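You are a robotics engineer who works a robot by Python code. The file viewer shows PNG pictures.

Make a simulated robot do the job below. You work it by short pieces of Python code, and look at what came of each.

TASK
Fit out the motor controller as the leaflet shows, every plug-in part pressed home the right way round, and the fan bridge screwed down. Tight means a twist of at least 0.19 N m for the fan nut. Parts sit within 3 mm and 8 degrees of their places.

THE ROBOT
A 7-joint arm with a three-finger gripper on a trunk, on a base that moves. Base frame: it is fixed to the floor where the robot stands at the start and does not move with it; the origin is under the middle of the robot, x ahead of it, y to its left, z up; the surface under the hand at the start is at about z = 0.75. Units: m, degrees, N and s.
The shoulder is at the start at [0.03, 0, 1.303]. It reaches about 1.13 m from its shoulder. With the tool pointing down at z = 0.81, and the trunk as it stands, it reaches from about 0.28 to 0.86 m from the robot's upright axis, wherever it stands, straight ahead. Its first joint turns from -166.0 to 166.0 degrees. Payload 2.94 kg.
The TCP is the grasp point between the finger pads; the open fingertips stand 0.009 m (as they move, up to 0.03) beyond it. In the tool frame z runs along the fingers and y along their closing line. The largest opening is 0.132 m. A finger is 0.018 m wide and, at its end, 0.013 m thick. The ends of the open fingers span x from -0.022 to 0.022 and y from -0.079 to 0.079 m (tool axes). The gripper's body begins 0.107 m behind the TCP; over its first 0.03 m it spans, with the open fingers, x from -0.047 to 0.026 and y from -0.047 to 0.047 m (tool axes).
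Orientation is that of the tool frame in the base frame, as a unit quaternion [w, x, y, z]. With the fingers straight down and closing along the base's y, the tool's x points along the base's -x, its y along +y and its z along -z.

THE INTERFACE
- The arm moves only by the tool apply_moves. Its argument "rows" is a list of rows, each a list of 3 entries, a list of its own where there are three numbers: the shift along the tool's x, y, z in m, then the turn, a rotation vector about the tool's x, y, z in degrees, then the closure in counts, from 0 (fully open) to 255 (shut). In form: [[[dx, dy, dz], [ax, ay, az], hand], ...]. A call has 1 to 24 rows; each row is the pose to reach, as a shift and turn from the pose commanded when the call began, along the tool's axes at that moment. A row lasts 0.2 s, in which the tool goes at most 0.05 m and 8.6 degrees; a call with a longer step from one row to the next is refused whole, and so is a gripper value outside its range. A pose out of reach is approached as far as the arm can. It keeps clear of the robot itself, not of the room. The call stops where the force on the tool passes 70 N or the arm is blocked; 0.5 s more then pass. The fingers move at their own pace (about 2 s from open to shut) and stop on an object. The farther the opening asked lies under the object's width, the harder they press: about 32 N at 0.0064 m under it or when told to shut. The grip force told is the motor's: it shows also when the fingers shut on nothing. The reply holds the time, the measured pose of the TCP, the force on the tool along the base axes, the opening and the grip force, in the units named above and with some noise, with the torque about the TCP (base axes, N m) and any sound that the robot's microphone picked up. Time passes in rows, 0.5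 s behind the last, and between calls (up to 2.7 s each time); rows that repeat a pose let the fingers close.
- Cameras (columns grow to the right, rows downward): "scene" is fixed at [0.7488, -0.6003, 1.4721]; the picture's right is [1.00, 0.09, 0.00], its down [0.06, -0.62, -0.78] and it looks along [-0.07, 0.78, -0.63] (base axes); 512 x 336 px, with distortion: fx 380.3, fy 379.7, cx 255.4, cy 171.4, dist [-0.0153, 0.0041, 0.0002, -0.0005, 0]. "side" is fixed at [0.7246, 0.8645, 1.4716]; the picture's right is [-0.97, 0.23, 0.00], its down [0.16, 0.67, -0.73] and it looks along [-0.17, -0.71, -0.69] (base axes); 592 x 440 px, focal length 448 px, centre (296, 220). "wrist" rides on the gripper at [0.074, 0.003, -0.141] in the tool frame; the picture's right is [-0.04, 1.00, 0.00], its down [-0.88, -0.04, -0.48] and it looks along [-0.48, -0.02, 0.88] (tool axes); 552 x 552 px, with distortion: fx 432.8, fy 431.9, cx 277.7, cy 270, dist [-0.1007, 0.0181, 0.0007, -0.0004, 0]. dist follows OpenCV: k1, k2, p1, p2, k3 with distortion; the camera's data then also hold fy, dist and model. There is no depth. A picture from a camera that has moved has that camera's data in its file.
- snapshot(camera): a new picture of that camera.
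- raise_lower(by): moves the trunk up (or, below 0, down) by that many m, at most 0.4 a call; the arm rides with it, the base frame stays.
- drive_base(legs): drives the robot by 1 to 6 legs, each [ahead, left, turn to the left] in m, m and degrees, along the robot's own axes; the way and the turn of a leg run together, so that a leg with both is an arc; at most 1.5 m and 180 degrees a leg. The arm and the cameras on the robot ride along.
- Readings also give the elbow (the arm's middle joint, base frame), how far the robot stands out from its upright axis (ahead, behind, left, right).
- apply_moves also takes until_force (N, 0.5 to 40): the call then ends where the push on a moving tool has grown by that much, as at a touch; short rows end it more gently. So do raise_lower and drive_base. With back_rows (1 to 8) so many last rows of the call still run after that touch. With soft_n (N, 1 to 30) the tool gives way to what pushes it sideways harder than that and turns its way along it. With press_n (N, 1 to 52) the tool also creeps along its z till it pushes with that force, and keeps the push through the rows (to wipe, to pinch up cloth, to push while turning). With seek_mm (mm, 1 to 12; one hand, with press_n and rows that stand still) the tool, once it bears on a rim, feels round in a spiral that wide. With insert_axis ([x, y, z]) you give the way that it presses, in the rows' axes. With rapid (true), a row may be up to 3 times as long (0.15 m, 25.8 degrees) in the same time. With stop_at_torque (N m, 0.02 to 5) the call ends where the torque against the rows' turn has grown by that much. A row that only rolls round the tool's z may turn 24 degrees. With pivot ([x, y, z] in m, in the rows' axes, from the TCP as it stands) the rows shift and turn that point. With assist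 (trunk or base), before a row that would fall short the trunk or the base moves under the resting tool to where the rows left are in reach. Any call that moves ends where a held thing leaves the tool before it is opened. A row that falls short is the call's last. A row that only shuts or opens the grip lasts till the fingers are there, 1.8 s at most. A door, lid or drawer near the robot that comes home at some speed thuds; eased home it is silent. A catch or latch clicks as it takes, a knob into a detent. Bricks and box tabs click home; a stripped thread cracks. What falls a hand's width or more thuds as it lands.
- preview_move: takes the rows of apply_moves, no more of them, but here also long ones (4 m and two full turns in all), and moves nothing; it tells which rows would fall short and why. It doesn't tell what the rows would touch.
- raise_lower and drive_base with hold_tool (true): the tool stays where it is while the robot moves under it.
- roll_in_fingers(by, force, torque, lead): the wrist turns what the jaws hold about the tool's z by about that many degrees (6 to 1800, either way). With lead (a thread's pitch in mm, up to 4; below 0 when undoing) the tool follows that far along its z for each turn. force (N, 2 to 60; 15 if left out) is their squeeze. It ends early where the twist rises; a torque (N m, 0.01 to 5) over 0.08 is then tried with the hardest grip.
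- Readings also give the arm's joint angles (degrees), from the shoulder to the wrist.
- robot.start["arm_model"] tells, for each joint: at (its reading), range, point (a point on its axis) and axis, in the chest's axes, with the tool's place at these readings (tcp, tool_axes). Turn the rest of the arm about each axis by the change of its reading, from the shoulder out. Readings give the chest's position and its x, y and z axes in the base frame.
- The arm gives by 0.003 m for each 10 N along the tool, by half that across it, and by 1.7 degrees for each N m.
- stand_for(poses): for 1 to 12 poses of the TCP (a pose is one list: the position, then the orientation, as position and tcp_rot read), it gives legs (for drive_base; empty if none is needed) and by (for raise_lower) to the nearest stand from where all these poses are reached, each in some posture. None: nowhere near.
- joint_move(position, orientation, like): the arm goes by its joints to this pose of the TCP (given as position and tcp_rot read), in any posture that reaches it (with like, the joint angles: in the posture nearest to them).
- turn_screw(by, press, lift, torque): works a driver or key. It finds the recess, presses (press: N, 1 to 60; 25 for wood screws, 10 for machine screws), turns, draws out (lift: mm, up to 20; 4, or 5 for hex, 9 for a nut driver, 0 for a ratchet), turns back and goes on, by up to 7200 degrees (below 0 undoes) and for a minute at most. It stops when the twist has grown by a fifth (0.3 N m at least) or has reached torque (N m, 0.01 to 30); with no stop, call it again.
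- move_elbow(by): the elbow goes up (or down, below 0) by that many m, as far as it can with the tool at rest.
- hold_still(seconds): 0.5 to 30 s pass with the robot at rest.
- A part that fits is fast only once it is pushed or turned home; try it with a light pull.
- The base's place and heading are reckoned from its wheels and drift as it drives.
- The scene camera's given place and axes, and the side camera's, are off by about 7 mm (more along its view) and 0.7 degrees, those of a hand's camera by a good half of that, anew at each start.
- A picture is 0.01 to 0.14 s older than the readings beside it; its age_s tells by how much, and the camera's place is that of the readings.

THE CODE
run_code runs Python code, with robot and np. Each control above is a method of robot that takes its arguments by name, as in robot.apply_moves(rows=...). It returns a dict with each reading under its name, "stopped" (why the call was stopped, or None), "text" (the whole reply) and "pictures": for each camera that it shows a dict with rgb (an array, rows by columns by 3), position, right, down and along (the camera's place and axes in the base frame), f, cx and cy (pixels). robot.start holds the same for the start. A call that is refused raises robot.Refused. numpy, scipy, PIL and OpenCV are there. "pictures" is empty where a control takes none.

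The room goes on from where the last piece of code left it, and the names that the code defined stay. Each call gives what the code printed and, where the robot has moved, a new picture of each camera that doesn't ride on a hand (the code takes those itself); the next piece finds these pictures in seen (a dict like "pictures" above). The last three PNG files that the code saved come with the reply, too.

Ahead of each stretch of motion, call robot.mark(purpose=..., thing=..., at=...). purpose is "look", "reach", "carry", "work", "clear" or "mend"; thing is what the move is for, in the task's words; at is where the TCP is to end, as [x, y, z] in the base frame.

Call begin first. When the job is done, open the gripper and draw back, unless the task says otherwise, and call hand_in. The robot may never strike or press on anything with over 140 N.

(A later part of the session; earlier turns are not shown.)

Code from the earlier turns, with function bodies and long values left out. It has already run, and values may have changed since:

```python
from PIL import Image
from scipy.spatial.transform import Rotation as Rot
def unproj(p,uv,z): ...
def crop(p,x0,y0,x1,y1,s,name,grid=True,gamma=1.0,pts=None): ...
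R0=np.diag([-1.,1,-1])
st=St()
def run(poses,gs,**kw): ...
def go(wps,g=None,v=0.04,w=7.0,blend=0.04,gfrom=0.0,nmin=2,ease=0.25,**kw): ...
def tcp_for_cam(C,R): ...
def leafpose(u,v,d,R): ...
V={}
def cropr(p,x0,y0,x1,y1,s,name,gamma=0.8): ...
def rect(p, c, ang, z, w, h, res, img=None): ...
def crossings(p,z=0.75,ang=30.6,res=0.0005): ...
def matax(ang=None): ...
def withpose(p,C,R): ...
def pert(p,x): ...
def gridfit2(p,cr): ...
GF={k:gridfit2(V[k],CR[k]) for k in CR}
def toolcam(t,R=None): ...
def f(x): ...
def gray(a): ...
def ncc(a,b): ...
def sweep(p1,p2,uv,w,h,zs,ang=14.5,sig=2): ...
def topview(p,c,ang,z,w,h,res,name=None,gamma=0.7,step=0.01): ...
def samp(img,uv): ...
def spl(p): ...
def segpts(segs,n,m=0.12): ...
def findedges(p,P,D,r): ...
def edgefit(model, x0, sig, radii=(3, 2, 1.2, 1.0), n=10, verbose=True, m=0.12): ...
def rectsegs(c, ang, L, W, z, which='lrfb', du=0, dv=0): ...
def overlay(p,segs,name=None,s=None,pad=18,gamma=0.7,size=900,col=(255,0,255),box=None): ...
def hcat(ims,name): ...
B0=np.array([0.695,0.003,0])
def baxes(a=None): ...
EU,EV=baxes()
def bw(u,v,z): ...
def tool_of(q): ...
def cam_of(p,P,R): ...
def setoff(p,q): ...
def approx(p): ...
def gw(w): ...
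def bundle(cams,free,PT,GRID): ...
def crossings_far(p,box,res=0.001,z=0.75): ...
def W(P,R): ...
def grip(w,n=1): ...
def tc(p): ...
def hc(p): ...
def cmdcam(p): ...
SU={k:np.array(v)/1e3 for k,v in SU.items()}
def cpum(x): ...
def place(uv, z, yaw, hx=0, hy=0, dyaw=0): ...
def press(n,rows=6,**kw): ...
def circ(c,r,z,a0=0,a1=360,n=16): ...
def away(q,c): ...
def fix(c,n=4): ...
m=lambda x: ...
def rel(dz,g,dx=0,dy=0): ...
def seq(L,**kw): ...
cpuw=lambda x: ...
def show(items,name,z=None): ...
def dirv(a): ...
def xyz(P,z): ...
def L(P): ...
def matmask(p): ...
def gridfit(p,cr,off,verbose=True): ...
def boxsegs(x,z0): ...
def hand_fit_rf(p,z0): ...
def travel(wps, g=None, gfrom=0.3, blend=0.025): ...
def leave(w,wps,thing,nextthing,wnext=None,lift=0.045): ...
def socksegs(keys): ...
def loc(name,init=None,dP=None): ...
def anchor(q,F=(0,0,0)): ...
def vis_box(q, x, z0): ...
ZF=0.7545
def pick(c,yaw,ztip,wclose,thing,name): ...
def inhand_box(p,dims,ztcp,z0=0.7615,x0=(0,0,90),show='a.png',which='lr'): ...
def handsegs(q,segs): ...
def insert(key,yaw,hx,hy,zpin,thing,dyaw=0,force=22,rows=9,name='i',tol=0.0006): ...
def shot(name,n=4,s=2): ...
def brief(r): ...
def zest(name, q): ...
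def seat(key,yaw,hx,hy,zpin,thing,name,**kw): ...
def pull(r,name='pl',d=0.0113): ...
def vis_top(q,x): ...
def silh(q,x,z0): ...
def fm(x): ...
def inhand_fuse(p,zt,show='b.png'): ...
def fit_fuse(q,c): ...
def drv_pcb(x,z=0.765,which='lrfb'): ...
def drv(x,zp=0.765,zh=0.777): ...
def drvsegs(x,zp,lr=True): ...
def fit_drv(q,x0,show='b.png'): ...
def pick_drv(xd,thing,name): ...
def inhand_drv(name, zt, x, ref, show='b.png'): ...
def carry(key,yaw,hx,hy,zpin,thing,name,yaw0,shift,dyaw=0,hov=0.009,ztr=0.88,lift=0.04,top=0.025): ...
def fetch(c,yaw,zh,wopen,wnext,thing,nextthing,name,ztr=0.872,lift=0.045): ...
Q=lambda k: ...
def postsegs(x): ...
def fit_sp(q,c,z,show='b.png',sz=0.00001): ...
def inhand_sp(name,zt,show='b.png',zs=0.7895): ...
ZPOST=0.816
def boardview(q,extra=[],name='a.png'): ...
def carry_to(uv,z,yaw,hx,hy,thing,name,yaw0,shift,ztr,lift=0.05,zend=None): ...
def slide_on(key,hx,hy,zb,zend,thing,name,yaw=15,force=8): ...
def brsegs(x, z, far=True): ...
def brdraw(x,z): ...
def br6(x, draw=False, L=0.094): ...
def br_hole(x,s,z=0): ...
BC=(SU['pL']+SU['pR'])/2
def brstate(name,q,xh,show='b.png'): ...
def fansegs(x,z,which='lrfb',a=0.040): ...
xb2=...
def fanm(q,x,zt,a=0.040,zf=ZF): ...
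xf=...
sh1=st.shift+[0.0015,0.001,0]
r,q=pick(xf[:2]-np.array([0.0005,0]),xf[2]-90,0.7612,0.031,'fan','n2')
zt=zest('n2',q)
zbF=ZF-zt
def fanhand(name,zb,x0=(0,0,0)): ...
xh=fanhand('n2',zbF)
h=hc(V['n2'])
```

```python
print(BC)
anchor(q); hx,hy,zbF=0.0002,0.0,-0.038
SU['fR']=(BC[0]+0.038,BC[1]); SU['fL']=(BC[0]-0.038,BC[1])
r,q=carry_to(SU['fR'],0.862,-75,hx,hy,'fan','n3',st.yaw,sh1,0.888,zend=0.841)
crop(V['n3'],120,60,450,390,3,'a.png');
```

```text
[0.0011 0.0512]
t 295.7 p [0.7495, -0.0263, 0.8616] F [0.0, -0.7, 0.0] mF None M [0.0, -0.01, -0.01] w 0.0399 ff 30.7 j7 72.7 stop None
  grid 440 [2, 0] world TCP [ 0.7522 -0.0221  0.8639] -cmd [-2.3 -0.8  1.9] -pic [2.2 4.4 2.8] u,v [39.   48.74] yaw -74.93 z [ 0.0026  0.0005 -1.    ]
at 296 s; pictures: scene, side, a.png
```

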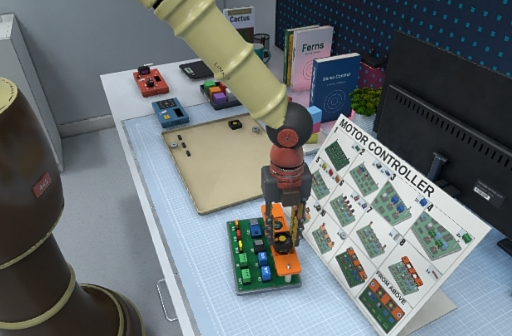

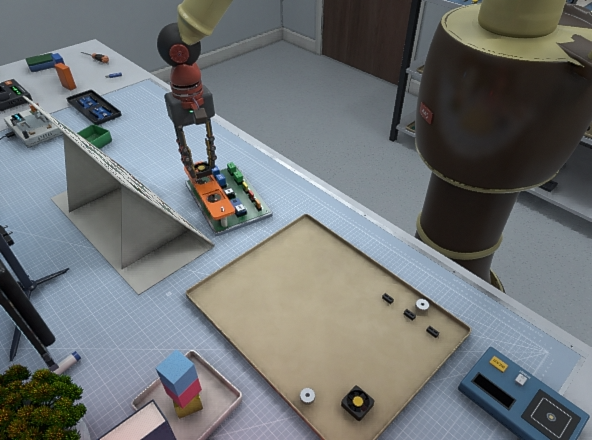

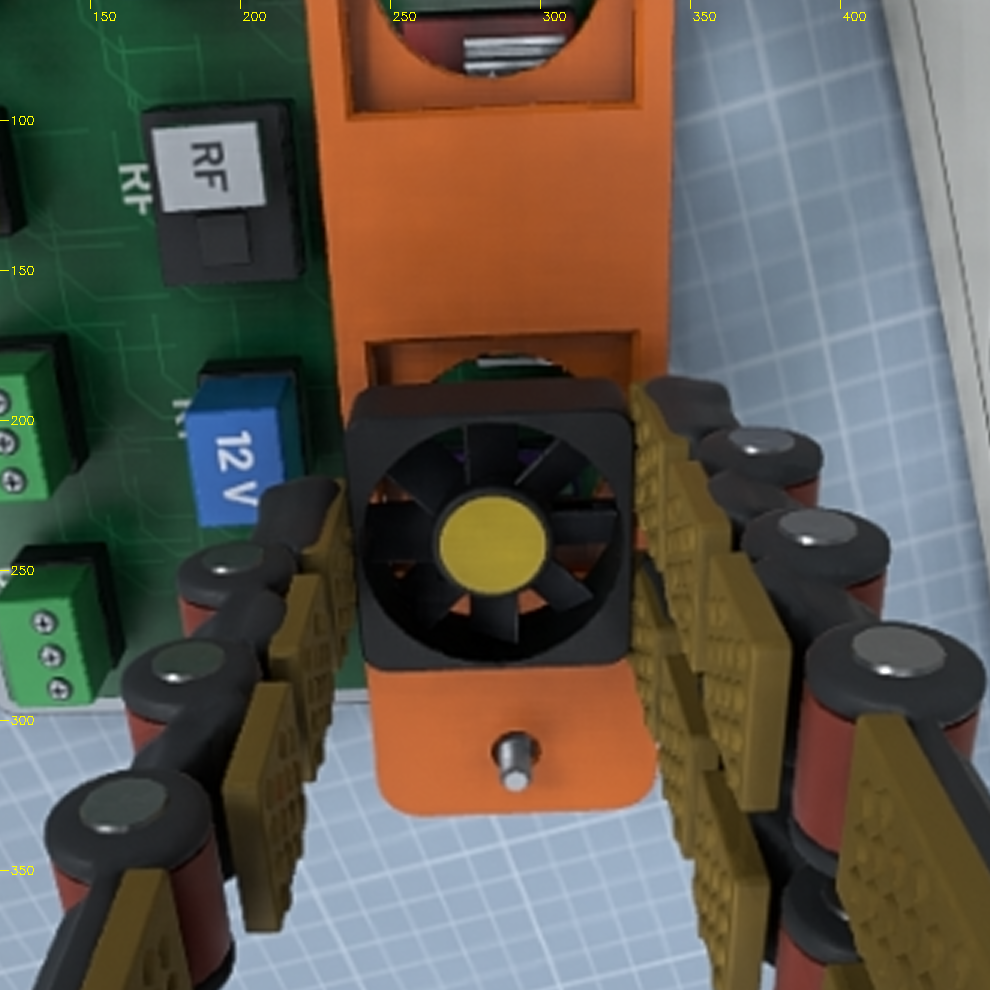

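```python
def brvis(x,a=0.0215):
    R=Rot.from_euler('z',x[3],degrees=True).as_matrix(); P=lambda s,t,z=0:x[:3]+R@[s,t,z]
    S=[(P(a_,sg*0.026),P(b,sg*0.026)) for sg in (-1,1) for a_,b in ((-0.06,-0.03),(-0.03,0.015),(0.082,0.098))]
    S+=[(P(0.108,-0.016),P(0.108,0.016))]
    S+=[(P(-0.038+a,-0.018),P(-0.038+a,0.018)),(P(0.038-a,-0.018),P(0.038-a,0.018))]
    S+=[(P(-0.055,sg*a),P(-0.02,sg*a)) for sg in (-1,1)]
    return S
x0=list(bw(BC[0],BC[1],0.8078))+[-75]
xb=edgefit(lambda x:[(q,brvis(x))],x0,[0.002,0.002,0.002,1])
print(xb,'u,v',(xb[:3]-B0)@EU,(xb[:3]-B0)@EV)
overlay(q,brvis(xb)+circ(bw(*SU['pR'],0),0.002,ZPOST),'a.png',pad=15,size=1000)
xh=fanhand('n3',zbF); overlay(q,brvis(xb)+circ(bw(*SU['pR'],0),0.002,ZPOST),'b.png',pad=15,size=1000);
```

```text
edges 107 of 110 med 0.17 out 0
[  0.7449   0.0155   0.8077 -74.9293] u,v 0.00088490490945342 0.05146884617342781
  edges 119 of 120 med 0.27 out 2
in hand mm [ 0.21 -0.01] ang -0.26 zb -0.0380
at 296 s; pictures: a.png, b.png
```

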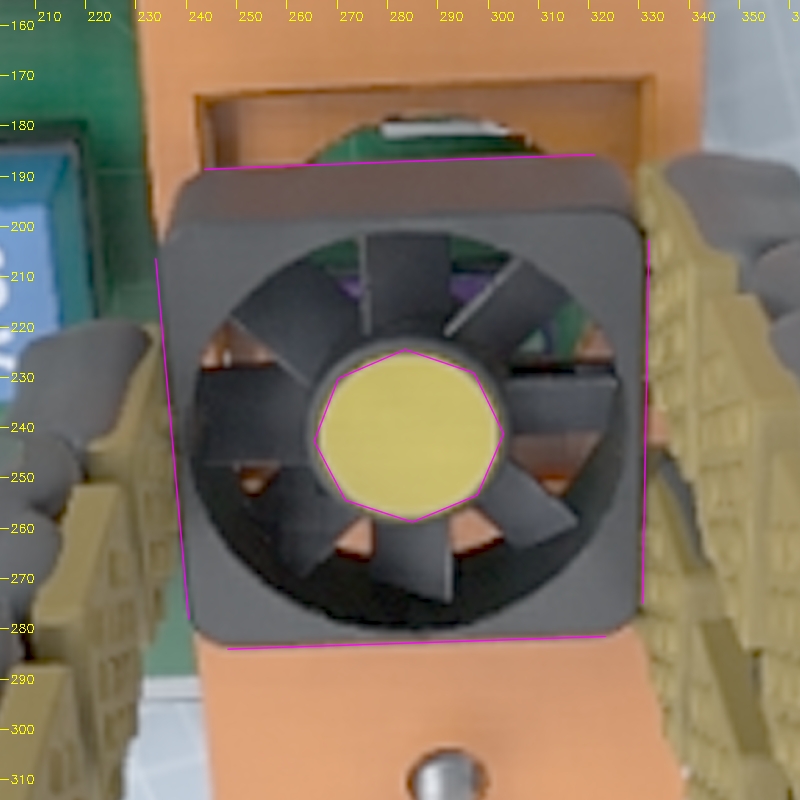

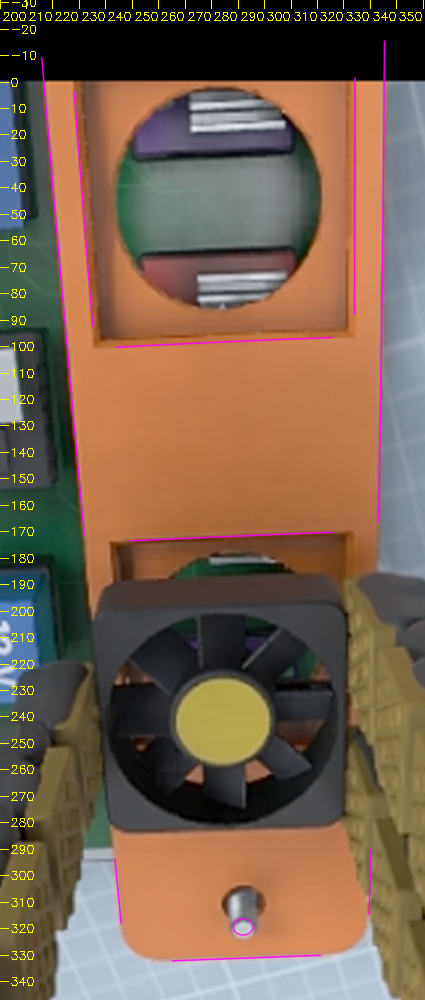

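```python
BC=np.array([0.00095,0.0514]); SU['fR']=(BC[0]+0.038,BC[1]); SU['fL']=(BC[0]-0.038,BC[1]); ZB=0.8077
def fan_in(key,hx,hy,zb,name,yaw=-74.75):
    a=place(SU[key],ZB-zb+0.002,yaw,hx,hy)
    robot.mark(purpose='carry',thing='fan',at=L(xyz(a[0],ZB-0.005-zb)))
    go([(a[0]+[-0.0005,0,0.004],a[1]),(a[0]+[-0.0005,0,0],a[1])],v=0.005,blend=0.002)
    shot(name+'a',s=0); q=loc(name+'a'); P,R=tool_of(q)
    e=(P+R@R0.T@[hx,hy,zb]-bw(*SU[key],0))[:2]; print('  error mm',np.round(e*1e3,2))
    anchor(q)
    if np.linalg.norm(e)>0.0012:
        run([(xyz(a[0],st.p[2]),a[1])],[st.g]); shot(name+'b',s=0); q=loc(name+'b'); P,R=tool_of(q)
        e=(P+R@R0.T@[hx,hy,zb]-bw(*SU[key],0))[:2]; print('  error mm',np.round(e*1e3,2))
    r=go([(xyz(a[0],st.p[2]-0.001),a[1]),(xyz(a[0],ZB-0.008-zb),a[1])],v=0.002,blend=0.001,ease=0.2,until_force=5)
    shot(name,s=0); q=loc(name); print('  lower end at %.4f'%(tool_of(q)[0][2]+zb)); return r,q
anchor(q); st.yaw=-74.75
r,q=fan_in('fR',0.0002,0,zbF,'n4'); print(r['text'])
crop(V['n4'],170,110,400,360,4,'a.png');
```

```text
t 297.0 p [0.7519, -0.0258, 0.8434] F [0.2, 0.0, -0.1] mF None M [0.01, 0.04, -0.01] w 0.0399 ff 31.2 j7 72.8 stop None
  grid 368 [2, 0] world TCP [ 0.7543 -0.0206  0.846 ] -cmd [ 0.2  0.5 -1.7] -pic [3.6 4.8 2.8] u,v [38.17 51.19] yaw -74.92 z [ 0.0014  0.0014 -1.    ]
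  error mm [-0.3   0.55]
t 298.8 p [0.7519, -0.0248, 0.8377] F [0.1, -0.6, 0.4] mF None M [0.0, 0.03, 0.04] w 0.0399 ff 31.7 j7 72.8 stop stopped in row 6: the force on the tool changed by as much as was asked; the commanded pose now lies on the row's line, as far along as the tool got
  grid 351 [2, 0] world TCP [ 0.7554 -0.0208  0.8419] -cmd [3.5 4.  4.2] -pic [2.4 4.4 2.4] u,v [38.59 52.22] yaw -74.90 z [ 0.0011  0.0002 -1.    ]
  lower end at 0.8039
time_s: 298.8
position: [0.7519, -0.0248, 0.8377]
tcp_rot: [0.0, 0.608, 0.794, 0.001]
contact_force: [0.1, -0.6, 0.4]
moment: [0.0, 0.03, 0.04]
gripper_width: 0.0399
finger_force: 31.7
joint angles: [2.1, 58.0, 26.8, 54.7, 0.0, 40.1, 72.8]
elbow: [0.4472, -0.0147, 1.3996]
joints allow a turn about the tool's z of: [100.0, -240.0]
trunk travel left (down, up): [-0.367, 0.173]
robot x, y, heading: [0.0006, -0.0015, 0.2]
stands out: [0.806, 0.27, 0.276, 0.27]
chest position: [0.0088, 0.0003, 1.3019]
chest axes: [[1.0, 0.0, -0.0067], [0.0, 1.0, -0.0006], [0.0067, 0.0006, 1.0]]
stopped in row 6: the force on the tool changed by as much as was asked; the commanded pose now lies on the row's line, as far along as the tool got
at 299 s; pictures: scene, side, a.png
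```

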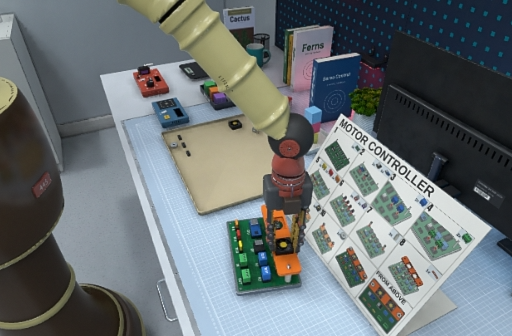

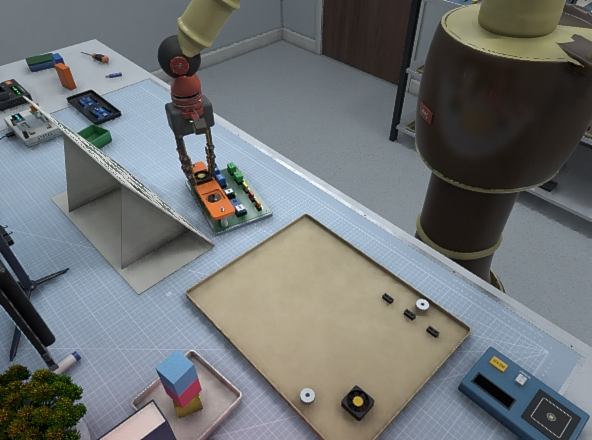

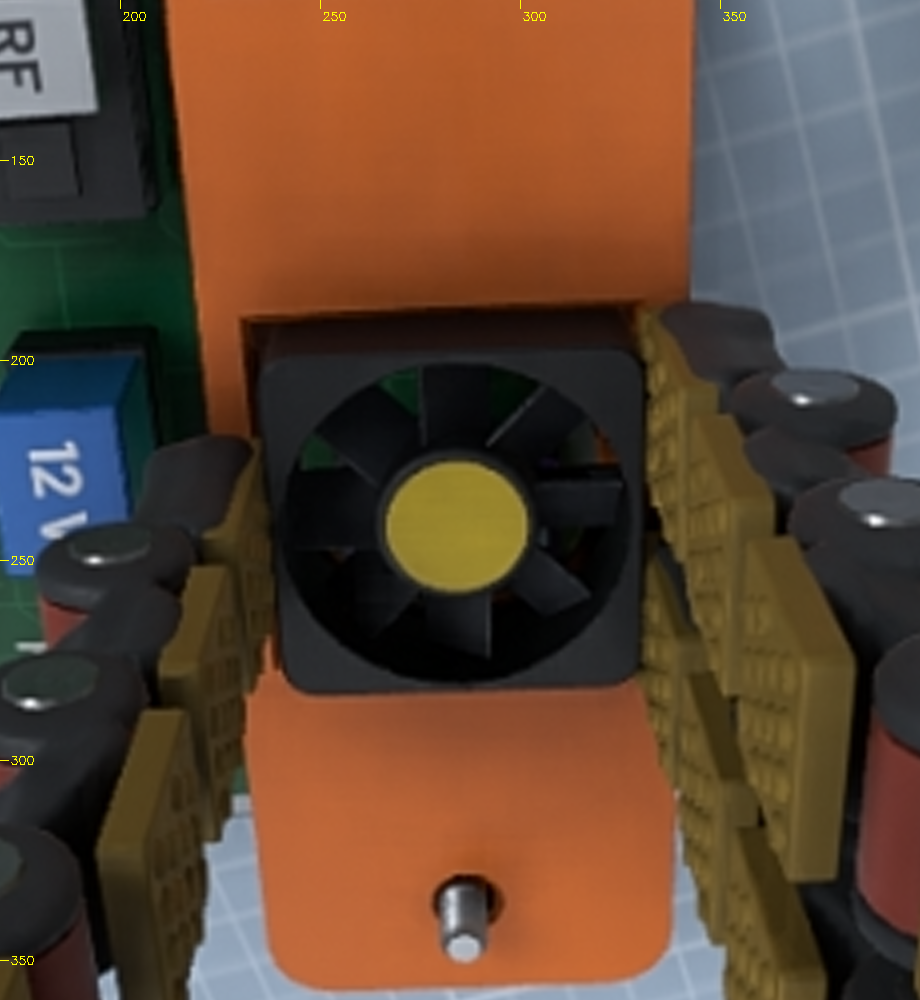

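```python
robot.mark(purpose='work',thing='fan',at=L(tool_of(q)[0]-[0,0,0.001]))
r=press(20,5); print(r['text'])
shot('n5',s=0); q=loc('n5'); print('lower end',tool_of(q)[0][2]+zbF)
xh=fanhand('n5',zbF)
crop(V['n5'],170,110,400,360,4,'a.png');
```

```text
t 300.1 p [0.7521, -0.0249, 0.8375] F [-8.1, 1.8, 21.2] mF [-4.97, 1.24, 17.02] M [0.0, 0.3, 0.03] w 0.0397 ff 31.4 j7 72.8 stop None
time_s: 300.1
position: [0.7521, -0.0249, 0.8375]
tcp_rot: [0.0, 0.608, 0.794, -0.001]
contact_force: [-8.1, 1.8, 21.2]
mean force: [-4.97, 1.24, 17.02]
moment: [0.0, 0.3, 0.03]
gripper_width: 0.0397
finger_force: 31.4
joint angles: [2.1, 59.3, 26.1, 53.6, 0.1, 41.0, 72.8]
elbow: [0.4472, -0.0147, 1.3943]
joints allow a turn about the tool's z of: [100.0, -240.0]
trunk travel left (down, up): [-0.367, 0.173]
robot x, y, heading: [0.0005, -0.0015, 0.2]
stands out: [0.807, 0.27, 0.276, 0.27]
chest position: [0.0018, 0.002, 1.302]
chest axes: [[1.0, 0.0, -0.0027], [0.0, 1.0, -0.001], [0.0027, 0.001, 1.0]]
  grid 351 [2, 0] world TCP [ 0.7556 -0.0209  0.8417] -cmd [3.5 4.  4.2] -pic [2.9 5.  2.3] u,v [38.73 52.37] yaw -74.89 z [-0.0006  0.0006 -1.    ]
lower end 0.8037022620501328
  edges 120 of 120 med 0.25 out 1
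in hand mm [ 0.23 -0.03] ang -0.06 zb -0.0380
at 300 s; pictures: scene, side, a.png
```

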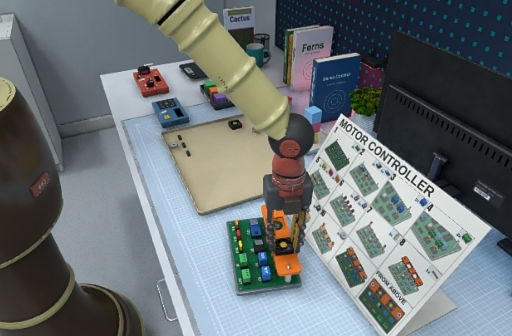

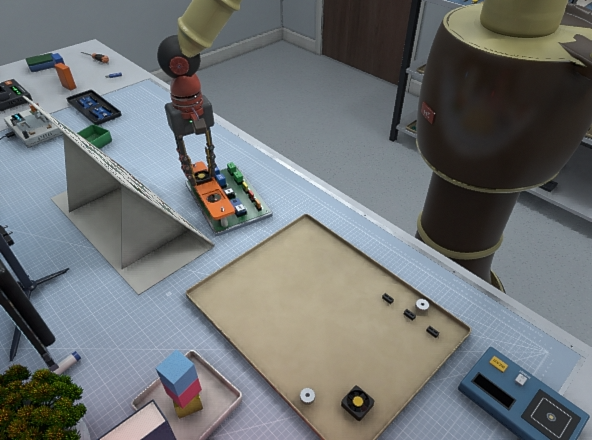

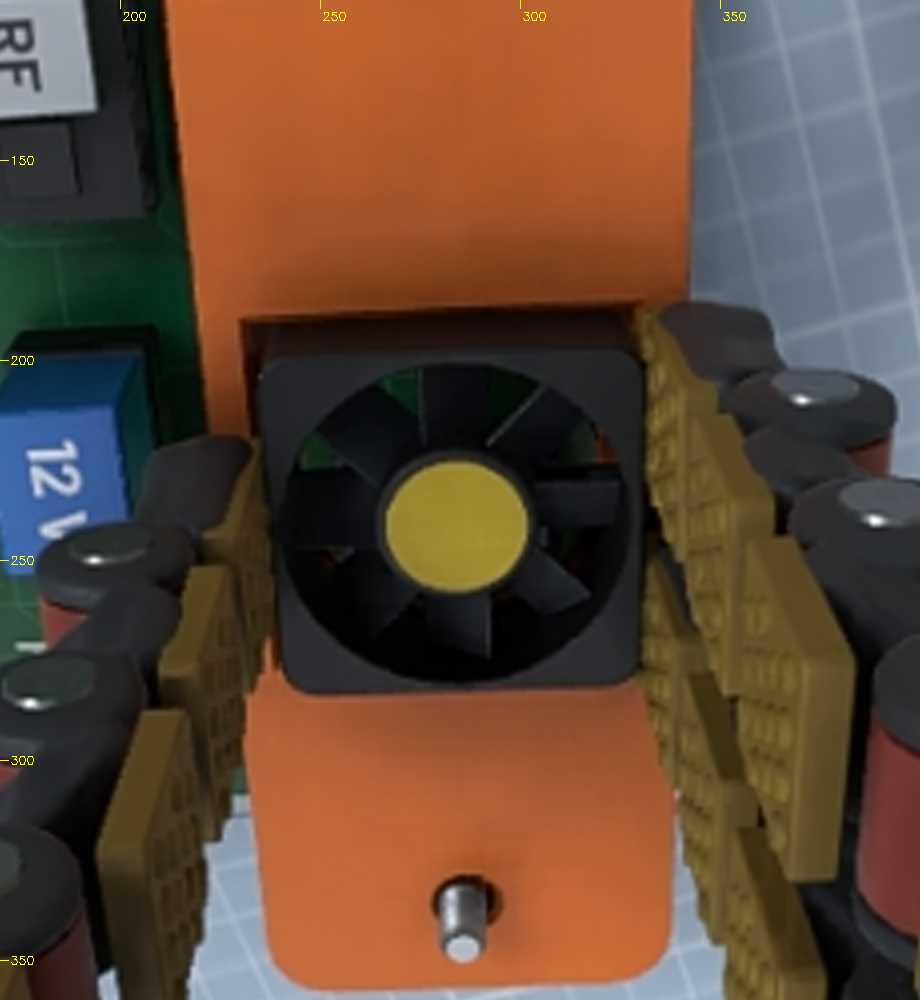

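```python
def qof(n): 
    return GF[n][0]
q3=qof('n3')
def pk(x):
    c=br_hole(np.r_[xb[:3],0,0,xb[3]],-0.038)
    return [(q3,circ(c+EV*x[2],x[0],x[1],n=16))]
for z0 in (0.802,0.804):
    xx=edgefit(pk,[0.018,z0,0],[0.002,0.003,0.001]); print(xx, 'depth',xb[2]-xx[1])
overlay(q3,pk(xx)[0][1],'a.png',pad=25,size=900,gamma=0.8)
crop(V['n3'],220,150,350,210,8,'b.png');
```

```text
edges 146 of 160 med 0.19 out 5
[0.0164 0.8089 0.    ] depth -0.001208025986646044
  edges 125 of 160 med 0.23 out 12
[ 0.0171  0.8055 -0.0004] depth 0.0021696990400092986
at 300 s; pictures: a.png, b.png
```

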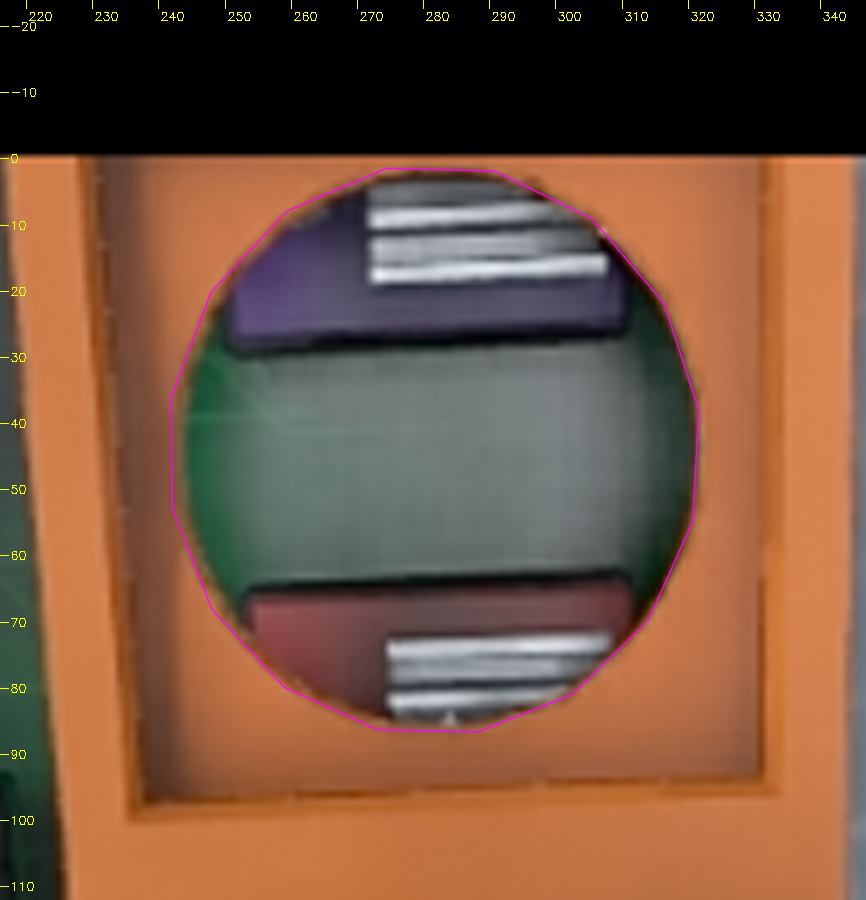

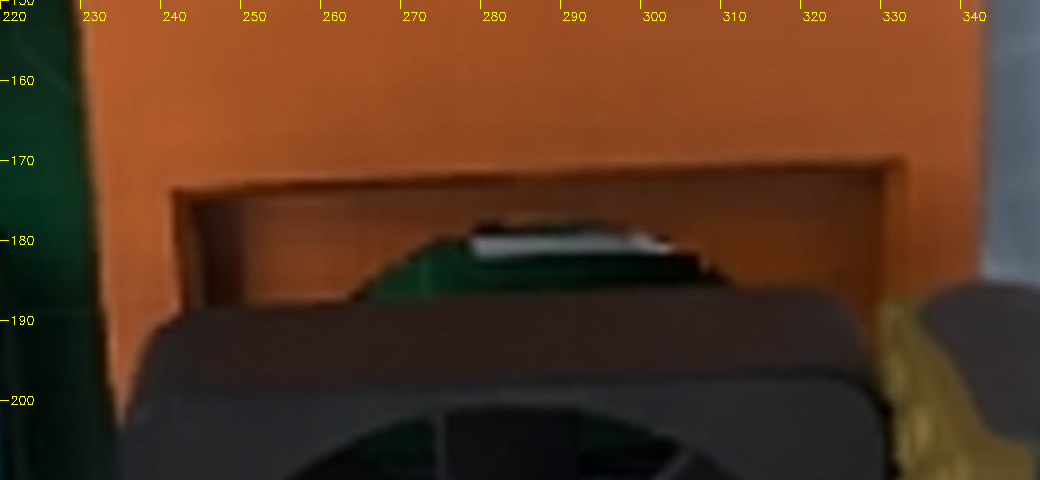

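```python
ims=[crop(V[n],0,0,552,552,0.9,None) for n in ('b2','b3','b4','b5','b6','b7','b8','n4a')]
Image.fromarray(np.vstack([np.hstack(ims[:4]),np.hstack(ims[4:])])).save('a.png')
```

```text
at 300 s; pictures: a.png
```

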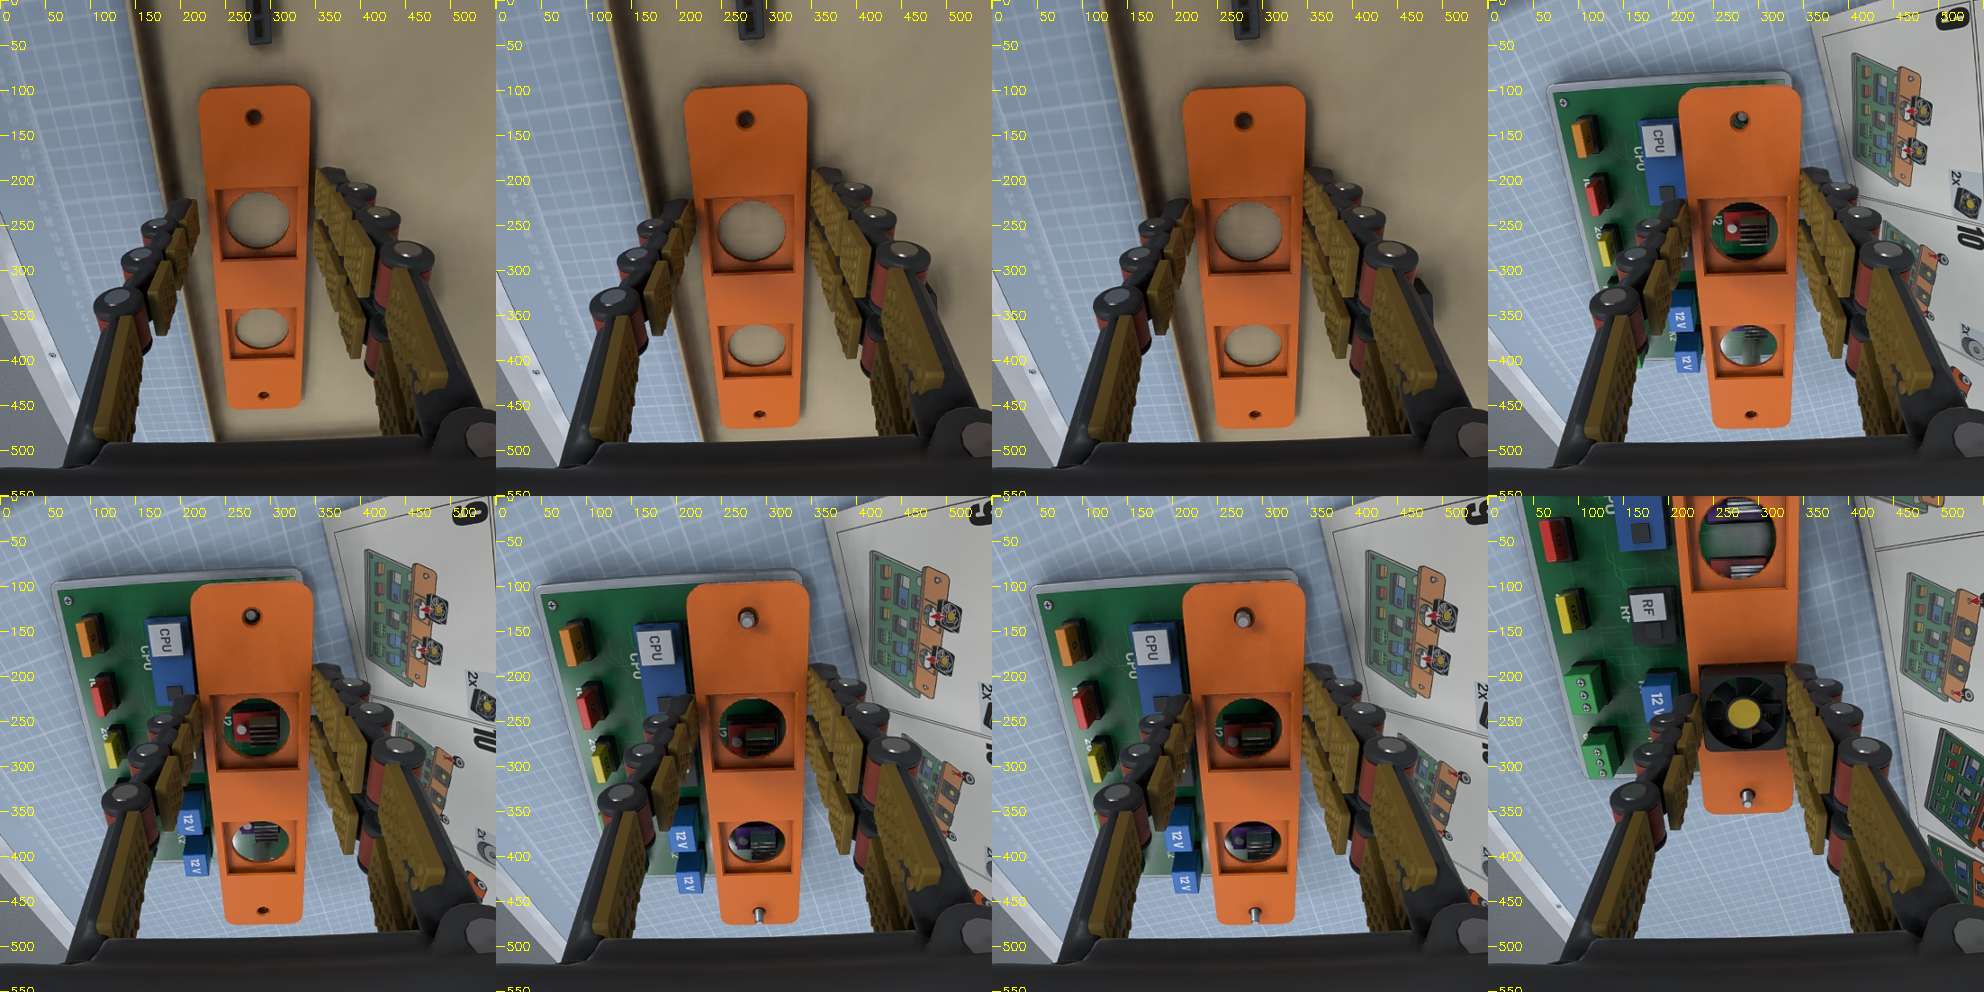

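```python
for nm in ('b8','b7'):
    q8=qof(nm)
    def top(x):
        R=Rot.from_euler('z',x[3],degrees=True).as_matrix(); P=lambda s,t,z=0:x[:3]+R@[s,t,z]
        S=[(P(a_,sg*0.026),P(b,sg*0.026)) for sg in (-1,1) for a_,b in ((-0.098,-0.075),(0.0,0.05),(0.05,0.098))]
        S+=[(P(0.108,0.006),P(0.108,0.016)),(P(0.108,-0.006),P(0.108,-0.016)),(P(-0.108,-0.016),P(-0.108,0.016))]
        for s in (-0.038,0.038): S+=[(P(s+0.0215,-0.018),P(s+0.0215,0.018))]
        return S
    x8=edgefit(lambda x:[(q8,top(x))],list(bw(BC[0],BC[1],0.8078))+[-75],[0.002,0.002,0.002,1]); print(x8)
    cs=[br_hole(np.r_[x8[:3],0,0,x8[3]],s) for s in (-0.038,0.038)]
    m=lambda x:[(q8,sum([circ(c+EV*x[2],x[0],x[1],a0=105-85,a1=105+85,n=14) for c in cs],[]))]
    xx=edgefit(m,[0.0166,0.8035,0],[0.001,0.003,0.001]); print(xx,'depth',x8[2]-xx[1])
overlay(q8,m(xx)[0][1]+top(x8),'a.png',box=(220,200,360,440),size=1100,gamma=0.8);
```

```text
edges 110 of 110 med 0.19 out 1
[  0.745    0.0153   0.808  -75.0331]
  edges 280 of 280 med 0.13 out 3
[ 0.0171  0.803  -0.0001] depth 0.004995489331906633
  edges 110 of 110 med 0.19 out 0
[  0.7449   0.0155   0.808  -75.0044]
  edges 279 of 280 med 0.12 out 12
[ 0.0171  0.8031 -0.0001] depth 0.0049331827174012854
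at 300 s; pictures: a.png
```

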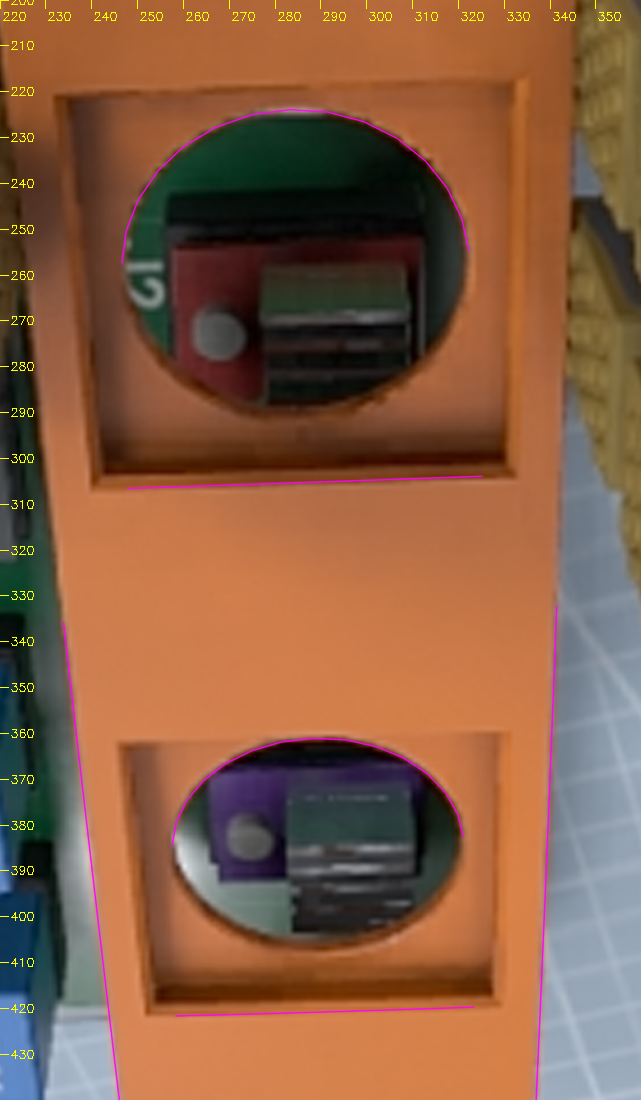

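```python
r=seq([rel(0,st.g,dx=-0.0007)]+[rel(0,st.g,dx=-0.0014)]*5,press_n=32); print(r['text'])
shot('n6',s=0); q=loc('n6'); print('lower end',tool_of(q)[0][2]-0.0387)
h=hc(V['n6']); print(edgefit(lambda x:[(h,fanm(h,x[:3],x[3]+0.0134,zf=x[3]))],list(xh)+[zbF],[0.002,0.002,2,0.003]))
crop(V['n6'],170,110,400,360,4,'a.png');
```

```text
t 301.6 p [0.7523, -0.0249, 0.8374] F [-8.0, -0.2, 32.3] mF [-8.43, -0.02, 31.16] M [0.0, 0.33, 0.03] w 0.0397 ff 31.8 j7 72.8 stop None
time_s: 301.6
position: [0.7523, -0.0249, 0.8374]
tcp_rot: [-0.001, 0.607, 0.795, -0.001]
contact_force: [-8.0, -0.2, 32.3]
mean force: [-8.43, -0.02, 31.16]
moment: [0.0, 0.33, 0.03]
gripper_width: 0.0397
finger_force: 31.8
joint angles: [2.1, 59.8, 25.8, 53.1, -0.1, 41.5, 72.8]
elbow: [0.4489, -0.0122, 1.3907]
joints allow a turn about the tool's z of: [100.0, -240.0]
trunk travel left (down, up): [-0.367, 0.173]
robot x, y, heading: [0.0006, -0.0015, 0.2]
stands out: [0.808, 0.27, 0.276, 0.27]
chest position: [0.0007, 0.0002, 1.3024]
chest axes: [[1.0, 0.0, -0.0013], [0.0, 1.0, -0.0008], [0.0013, 0.0008, 1.0]]
  grid 353 [2, 0] world TCP [ 0.7558 -0.0209  0.8416] -cmd [3.5 4.  4.2] -pic [3.  5.  2.3] u,v [38.79 52.57] yaw -74.84 z [-0.0033 -0.0007 -1.    ]
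lower end 0.8029186489923279
  edges 120 of 120 med 0.20 out 1
[-0.0001 -0.0001 -0.3492 -0.0372]
at 302 s; pictures: scene, side, a.png
```

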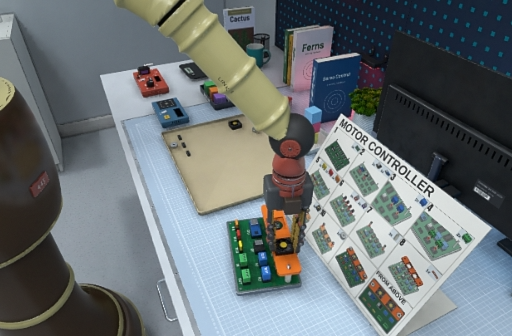

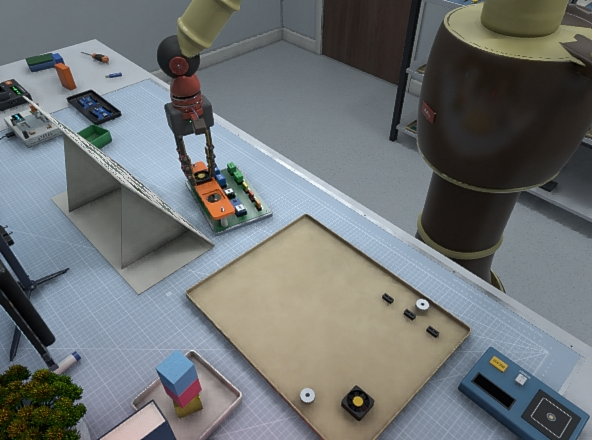

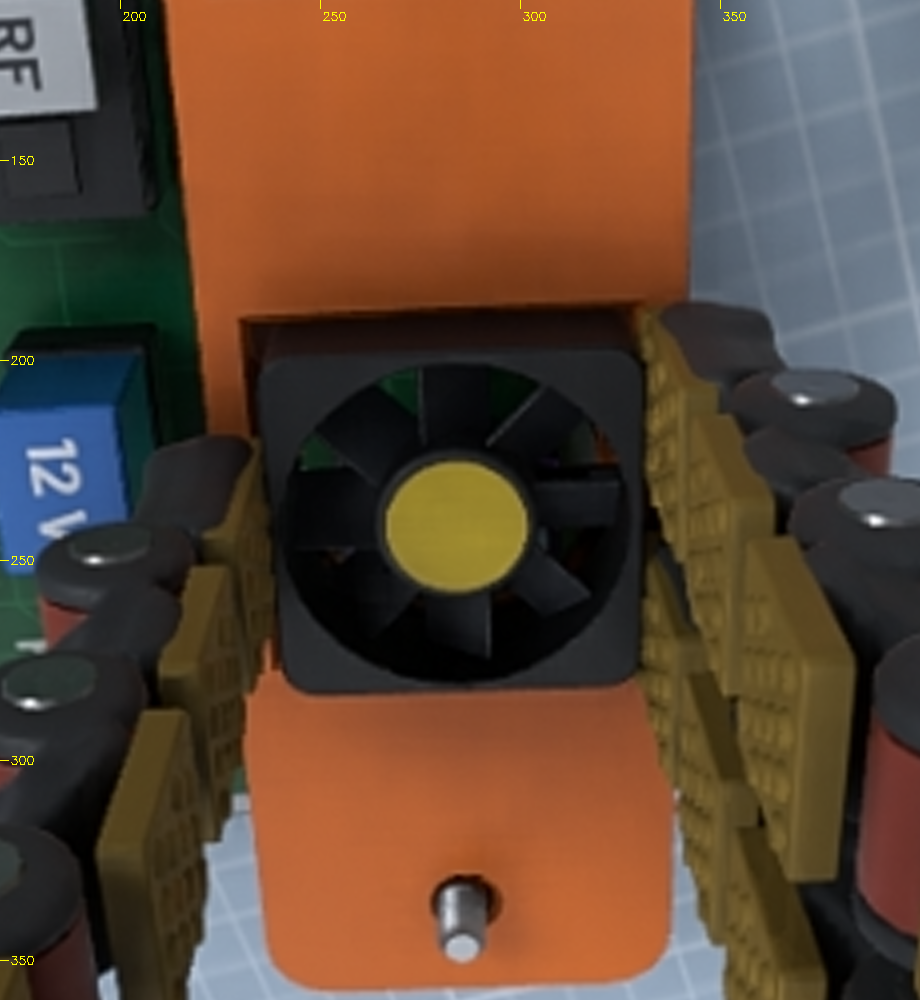

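```python
robot.mark(purpose='clear',thing='fan',at=L(tool_of(q)[0]))
r=seq([rel(0.006,st.g,dx=0.0003),rel(0.0118,st.g,dx=0.0008),rel(0.0118,st.g,dx=0.0008)])
shot('n7',s=0); q=loc('n7'); print(r['text'][:300])
```

```text
t 302.2 p [0.7523, -0.0249, 0.8375] F [-4.9, -0.4, 11.6] mF None M [-0.01, 0.11, 0.03] w 0.0397 ff 31.5 j7 72.9 stop None
  grid 350 [2, 0] world TCP [ 0.7558 -0.0209  0.8418] -cmd [ 2.7  4.  -7.4] -pic [2.8 3.8 2.7] u,v [38.82 52.57] yaw -74.82 z [-0.0042 -0.0011 -1.    ]
time_s: 302.2
position: [0.7523, -0.0249, 0.8375]
tcp_rot: [-0.002, 0.608, 0.794, -0.002]
contact_force: [-4.9, -0.4, 11.6]
moment: [-0.01, 0.11, 0.03]
gripper_width: 0.0397
finger_force: 31.5
joint angles: [2.0, 58.8, 26.3, 54.0, -0.1, 41.0, 72.9]
elbow: [0.4454, -0.0182, 1.3974]
joints allow a tur
at 302 s; pictures: scene, side
```

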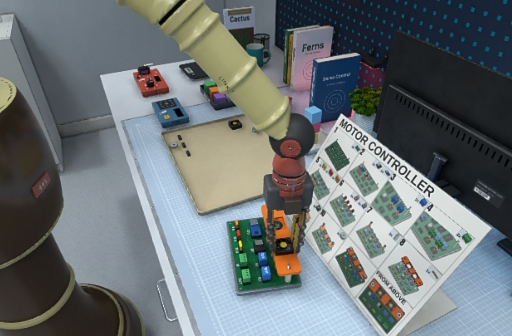

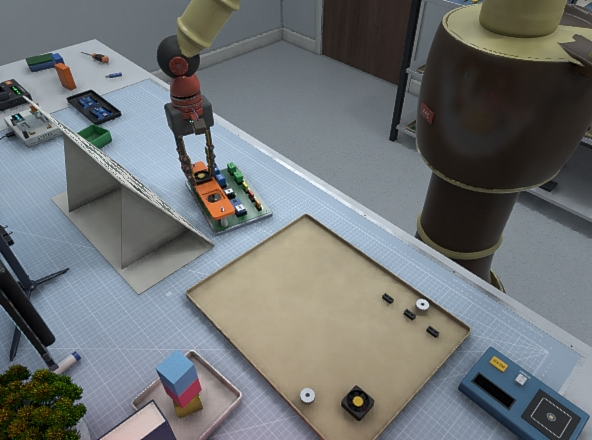

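```python
o=robot.snapshot(camera='wrist'); print(o['text'][:400]); print({k:o[k] for k in o if k not in('pictures','text')})
```

```text
taken
{'stopped': None, 'taken': ''}
at 302 s; pictures: none, as the robot has not moved
```

```python
r=seq([rel(0.0025,st.g,dx=-0.0005),rel(0.0025,st.g,dx=-0.0005),rel(0.0025,st.g,dx=-0.0005)])
shot('n8',s=0); q=loc('n8')
F=np.array(r['contact_force']); print(F, xb2)
if F[2]<5 and tool_of(q)[0][2]<0.8435:
    anchor(q,F)
    q=fetch(np.array(xb2[:2])-[0.003,0.004],-58,0.816,0.050,0.050,'fan','fan','n9',ztr=0.885,lift=0.03)
```

```text
t 302.9 p [0.7519, -0.0248, 0.8376] F [0.6, 0.9, 3.4] mF [0.13, -0.12, 3.74] M [-0.02, -0.09, -0.02] w 0.0397 ff 31.1 j7 72.9 stop None
  grid 351 [2, 0] world TCP [ 0.7554 -0.0208  0.8419] -cmd [ 2.8  4.1 -9.8] -pic [3.2 3.9 1.9] u,v [38.64 52.23] yaw -74.85 z [-0.0003 -0.0004 -1.    ]
[0.6 0.9 3.4] [  0.5615   0.5714 -58.0241]
t 303.9 p [0.7501, -0.0258, 0.8376] F [-0.4, 0.1, 0.8] mF [0.35, -0.12, 1.71] M [0.01, 0.01, 0.0] w 0.05 ff 0.2 j7 72.9 stop None
t 308.6 p [0.5499, 0.5628, 0.8114] F [0.0, -0.2, -0.1] mF None M [0.03, -0.02, -0.05] w 0.05 ff 0.1 j7 104.8 stop None
  grid 126 [2, 0] world TCP [0.5581 0.569  0.8149] -cmd [-0.5  1.6 -1.1] -pic [7.2 5.5 2.1] u,v [-582.16   14.21] yaw -57.81 z [-0.0029 -0.0024 -1.    ]
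at 309 s; pictures: scene, side, w.png
```

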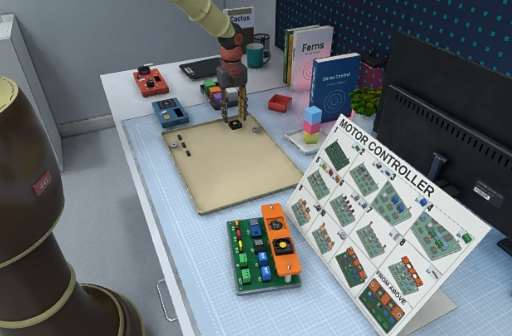

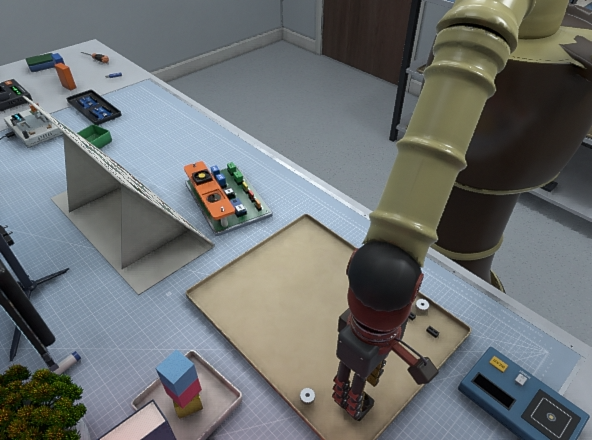

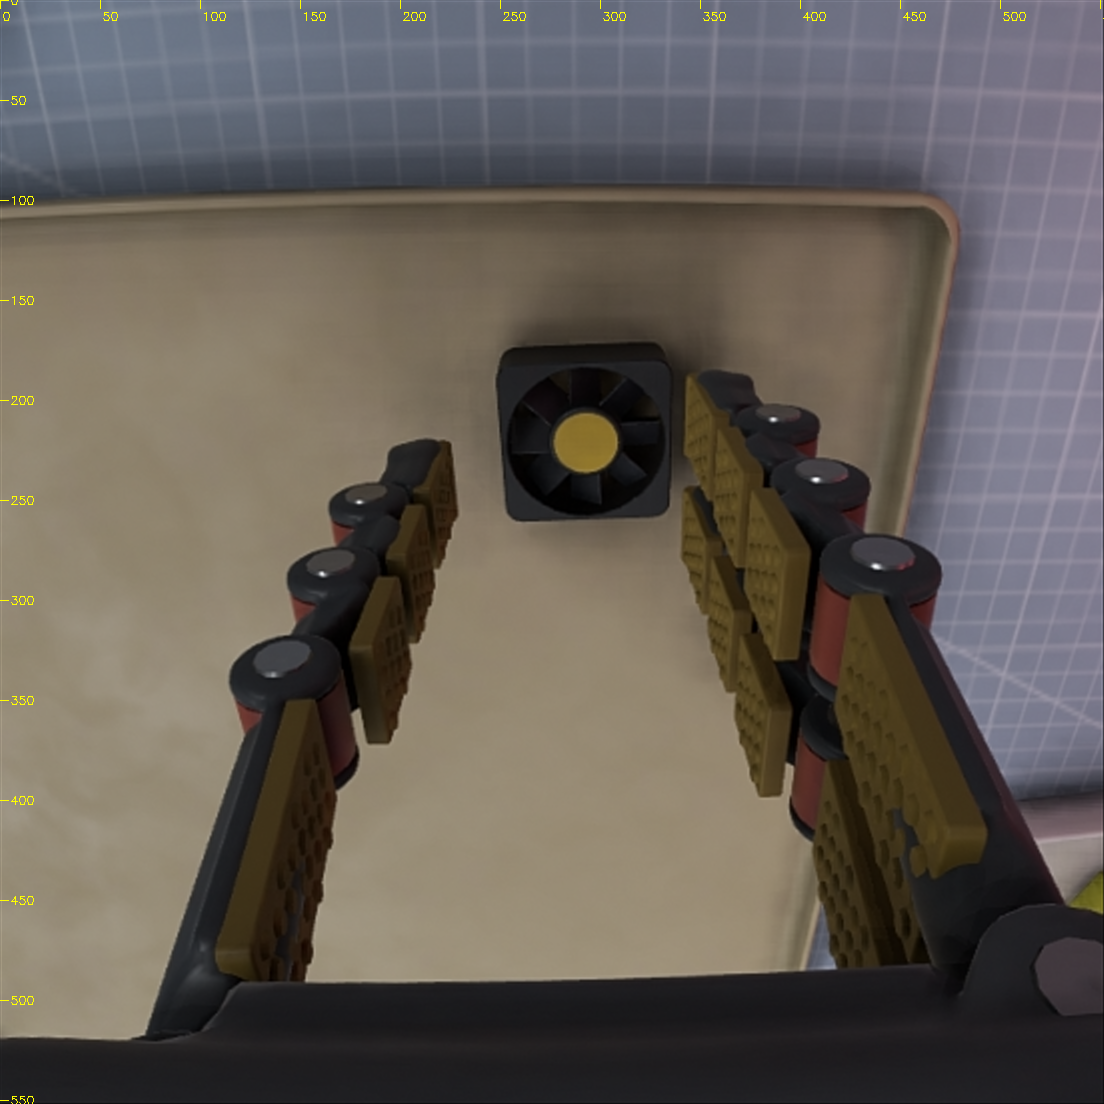

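```python
c0=unproj(q,np.array([[292.5,221.]]),0.768)[0] if True else None
print(c0)
xf=edgefit(lambda x:[(q,fanm(q,x[:3],x[3]))],[c0[0],c0[1],32,0.768],[0.002,0.002,2,0.001]); print(xf)
overlay(q,fanm(q,xf[:3],xf[3]),'a.png',pad=60,size=800);
```

```text
[0.5613 0.5714 0.768 ]
  edges 120 of 120 med 0.21 out 1
[ 0.5614  0.5714 32.1837  0.7683]
at 309 s; pictures: a.png
```

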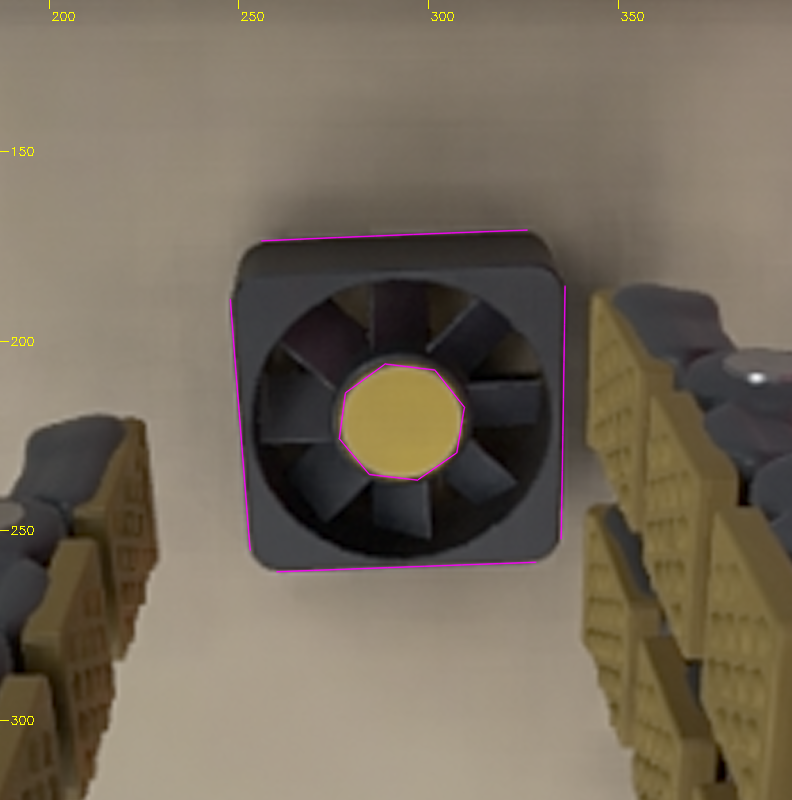

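```python
anchor(q); sh1=st.shift+[0.0005,0.001,0]; print(st.shift)
r,q=pick(xf[:2]-np.array([0.0005,0.0003]),xf[2]-90,0.7612,0.031,'fan','n10'); st.yaw=xf[2]-90
zt=zest('n10',q); zbF=ZF-zt
xh=fanhand('n10',zbF+0.0005)
h=hc(V['n10']); print(edgefit(lambda x:[(h,fanm(h,x[:3],x[3]+0.0134,zf=x[3]))],list(xh)+[zbF],[0.002,0.002,2,0.003]))
```

```text
[-0.0005  0.0016 -0.0011]
t 310.1 p [0.5551, 0.5653, 0.79] F [0.4, 0.0, -0.3] mF None M [-0.02, 0.0, -0.02] w 0.05 ff 0.2 j7 104.7 stop None
t 311.6 p [0.5547, 0.5655, 0.7899] F [0.5, -1.3, -0.2] mF [0.07, 0.08, 0.22] M [-0.02, 0.03, 0.0] w 0.0402 ff 25.8 j7 104.8 stop None
  grid 108 [2, 0] world TCP [0.561  0.5703 0.7921] -cmd [ 0.1 -0.8 -0.9] -pic [6.8 4.1 3.5] u,v [-582.67   17.4 ] yaw -57.81 z [-0.0043 -0.0022 -1.    ]
  z estimates [0.793  0.7912 0.7921]
  edges 119 of 120 med 0.27 out 1
in hand mm [-0.98 -0.02] ang -0.44 zb -0.0371
  edges 120 of 120 med 0.24 out 3
[-0.0013  0.     -0.4512 -0.0363]
at 312 s; pictures: scene, side, a.png
```

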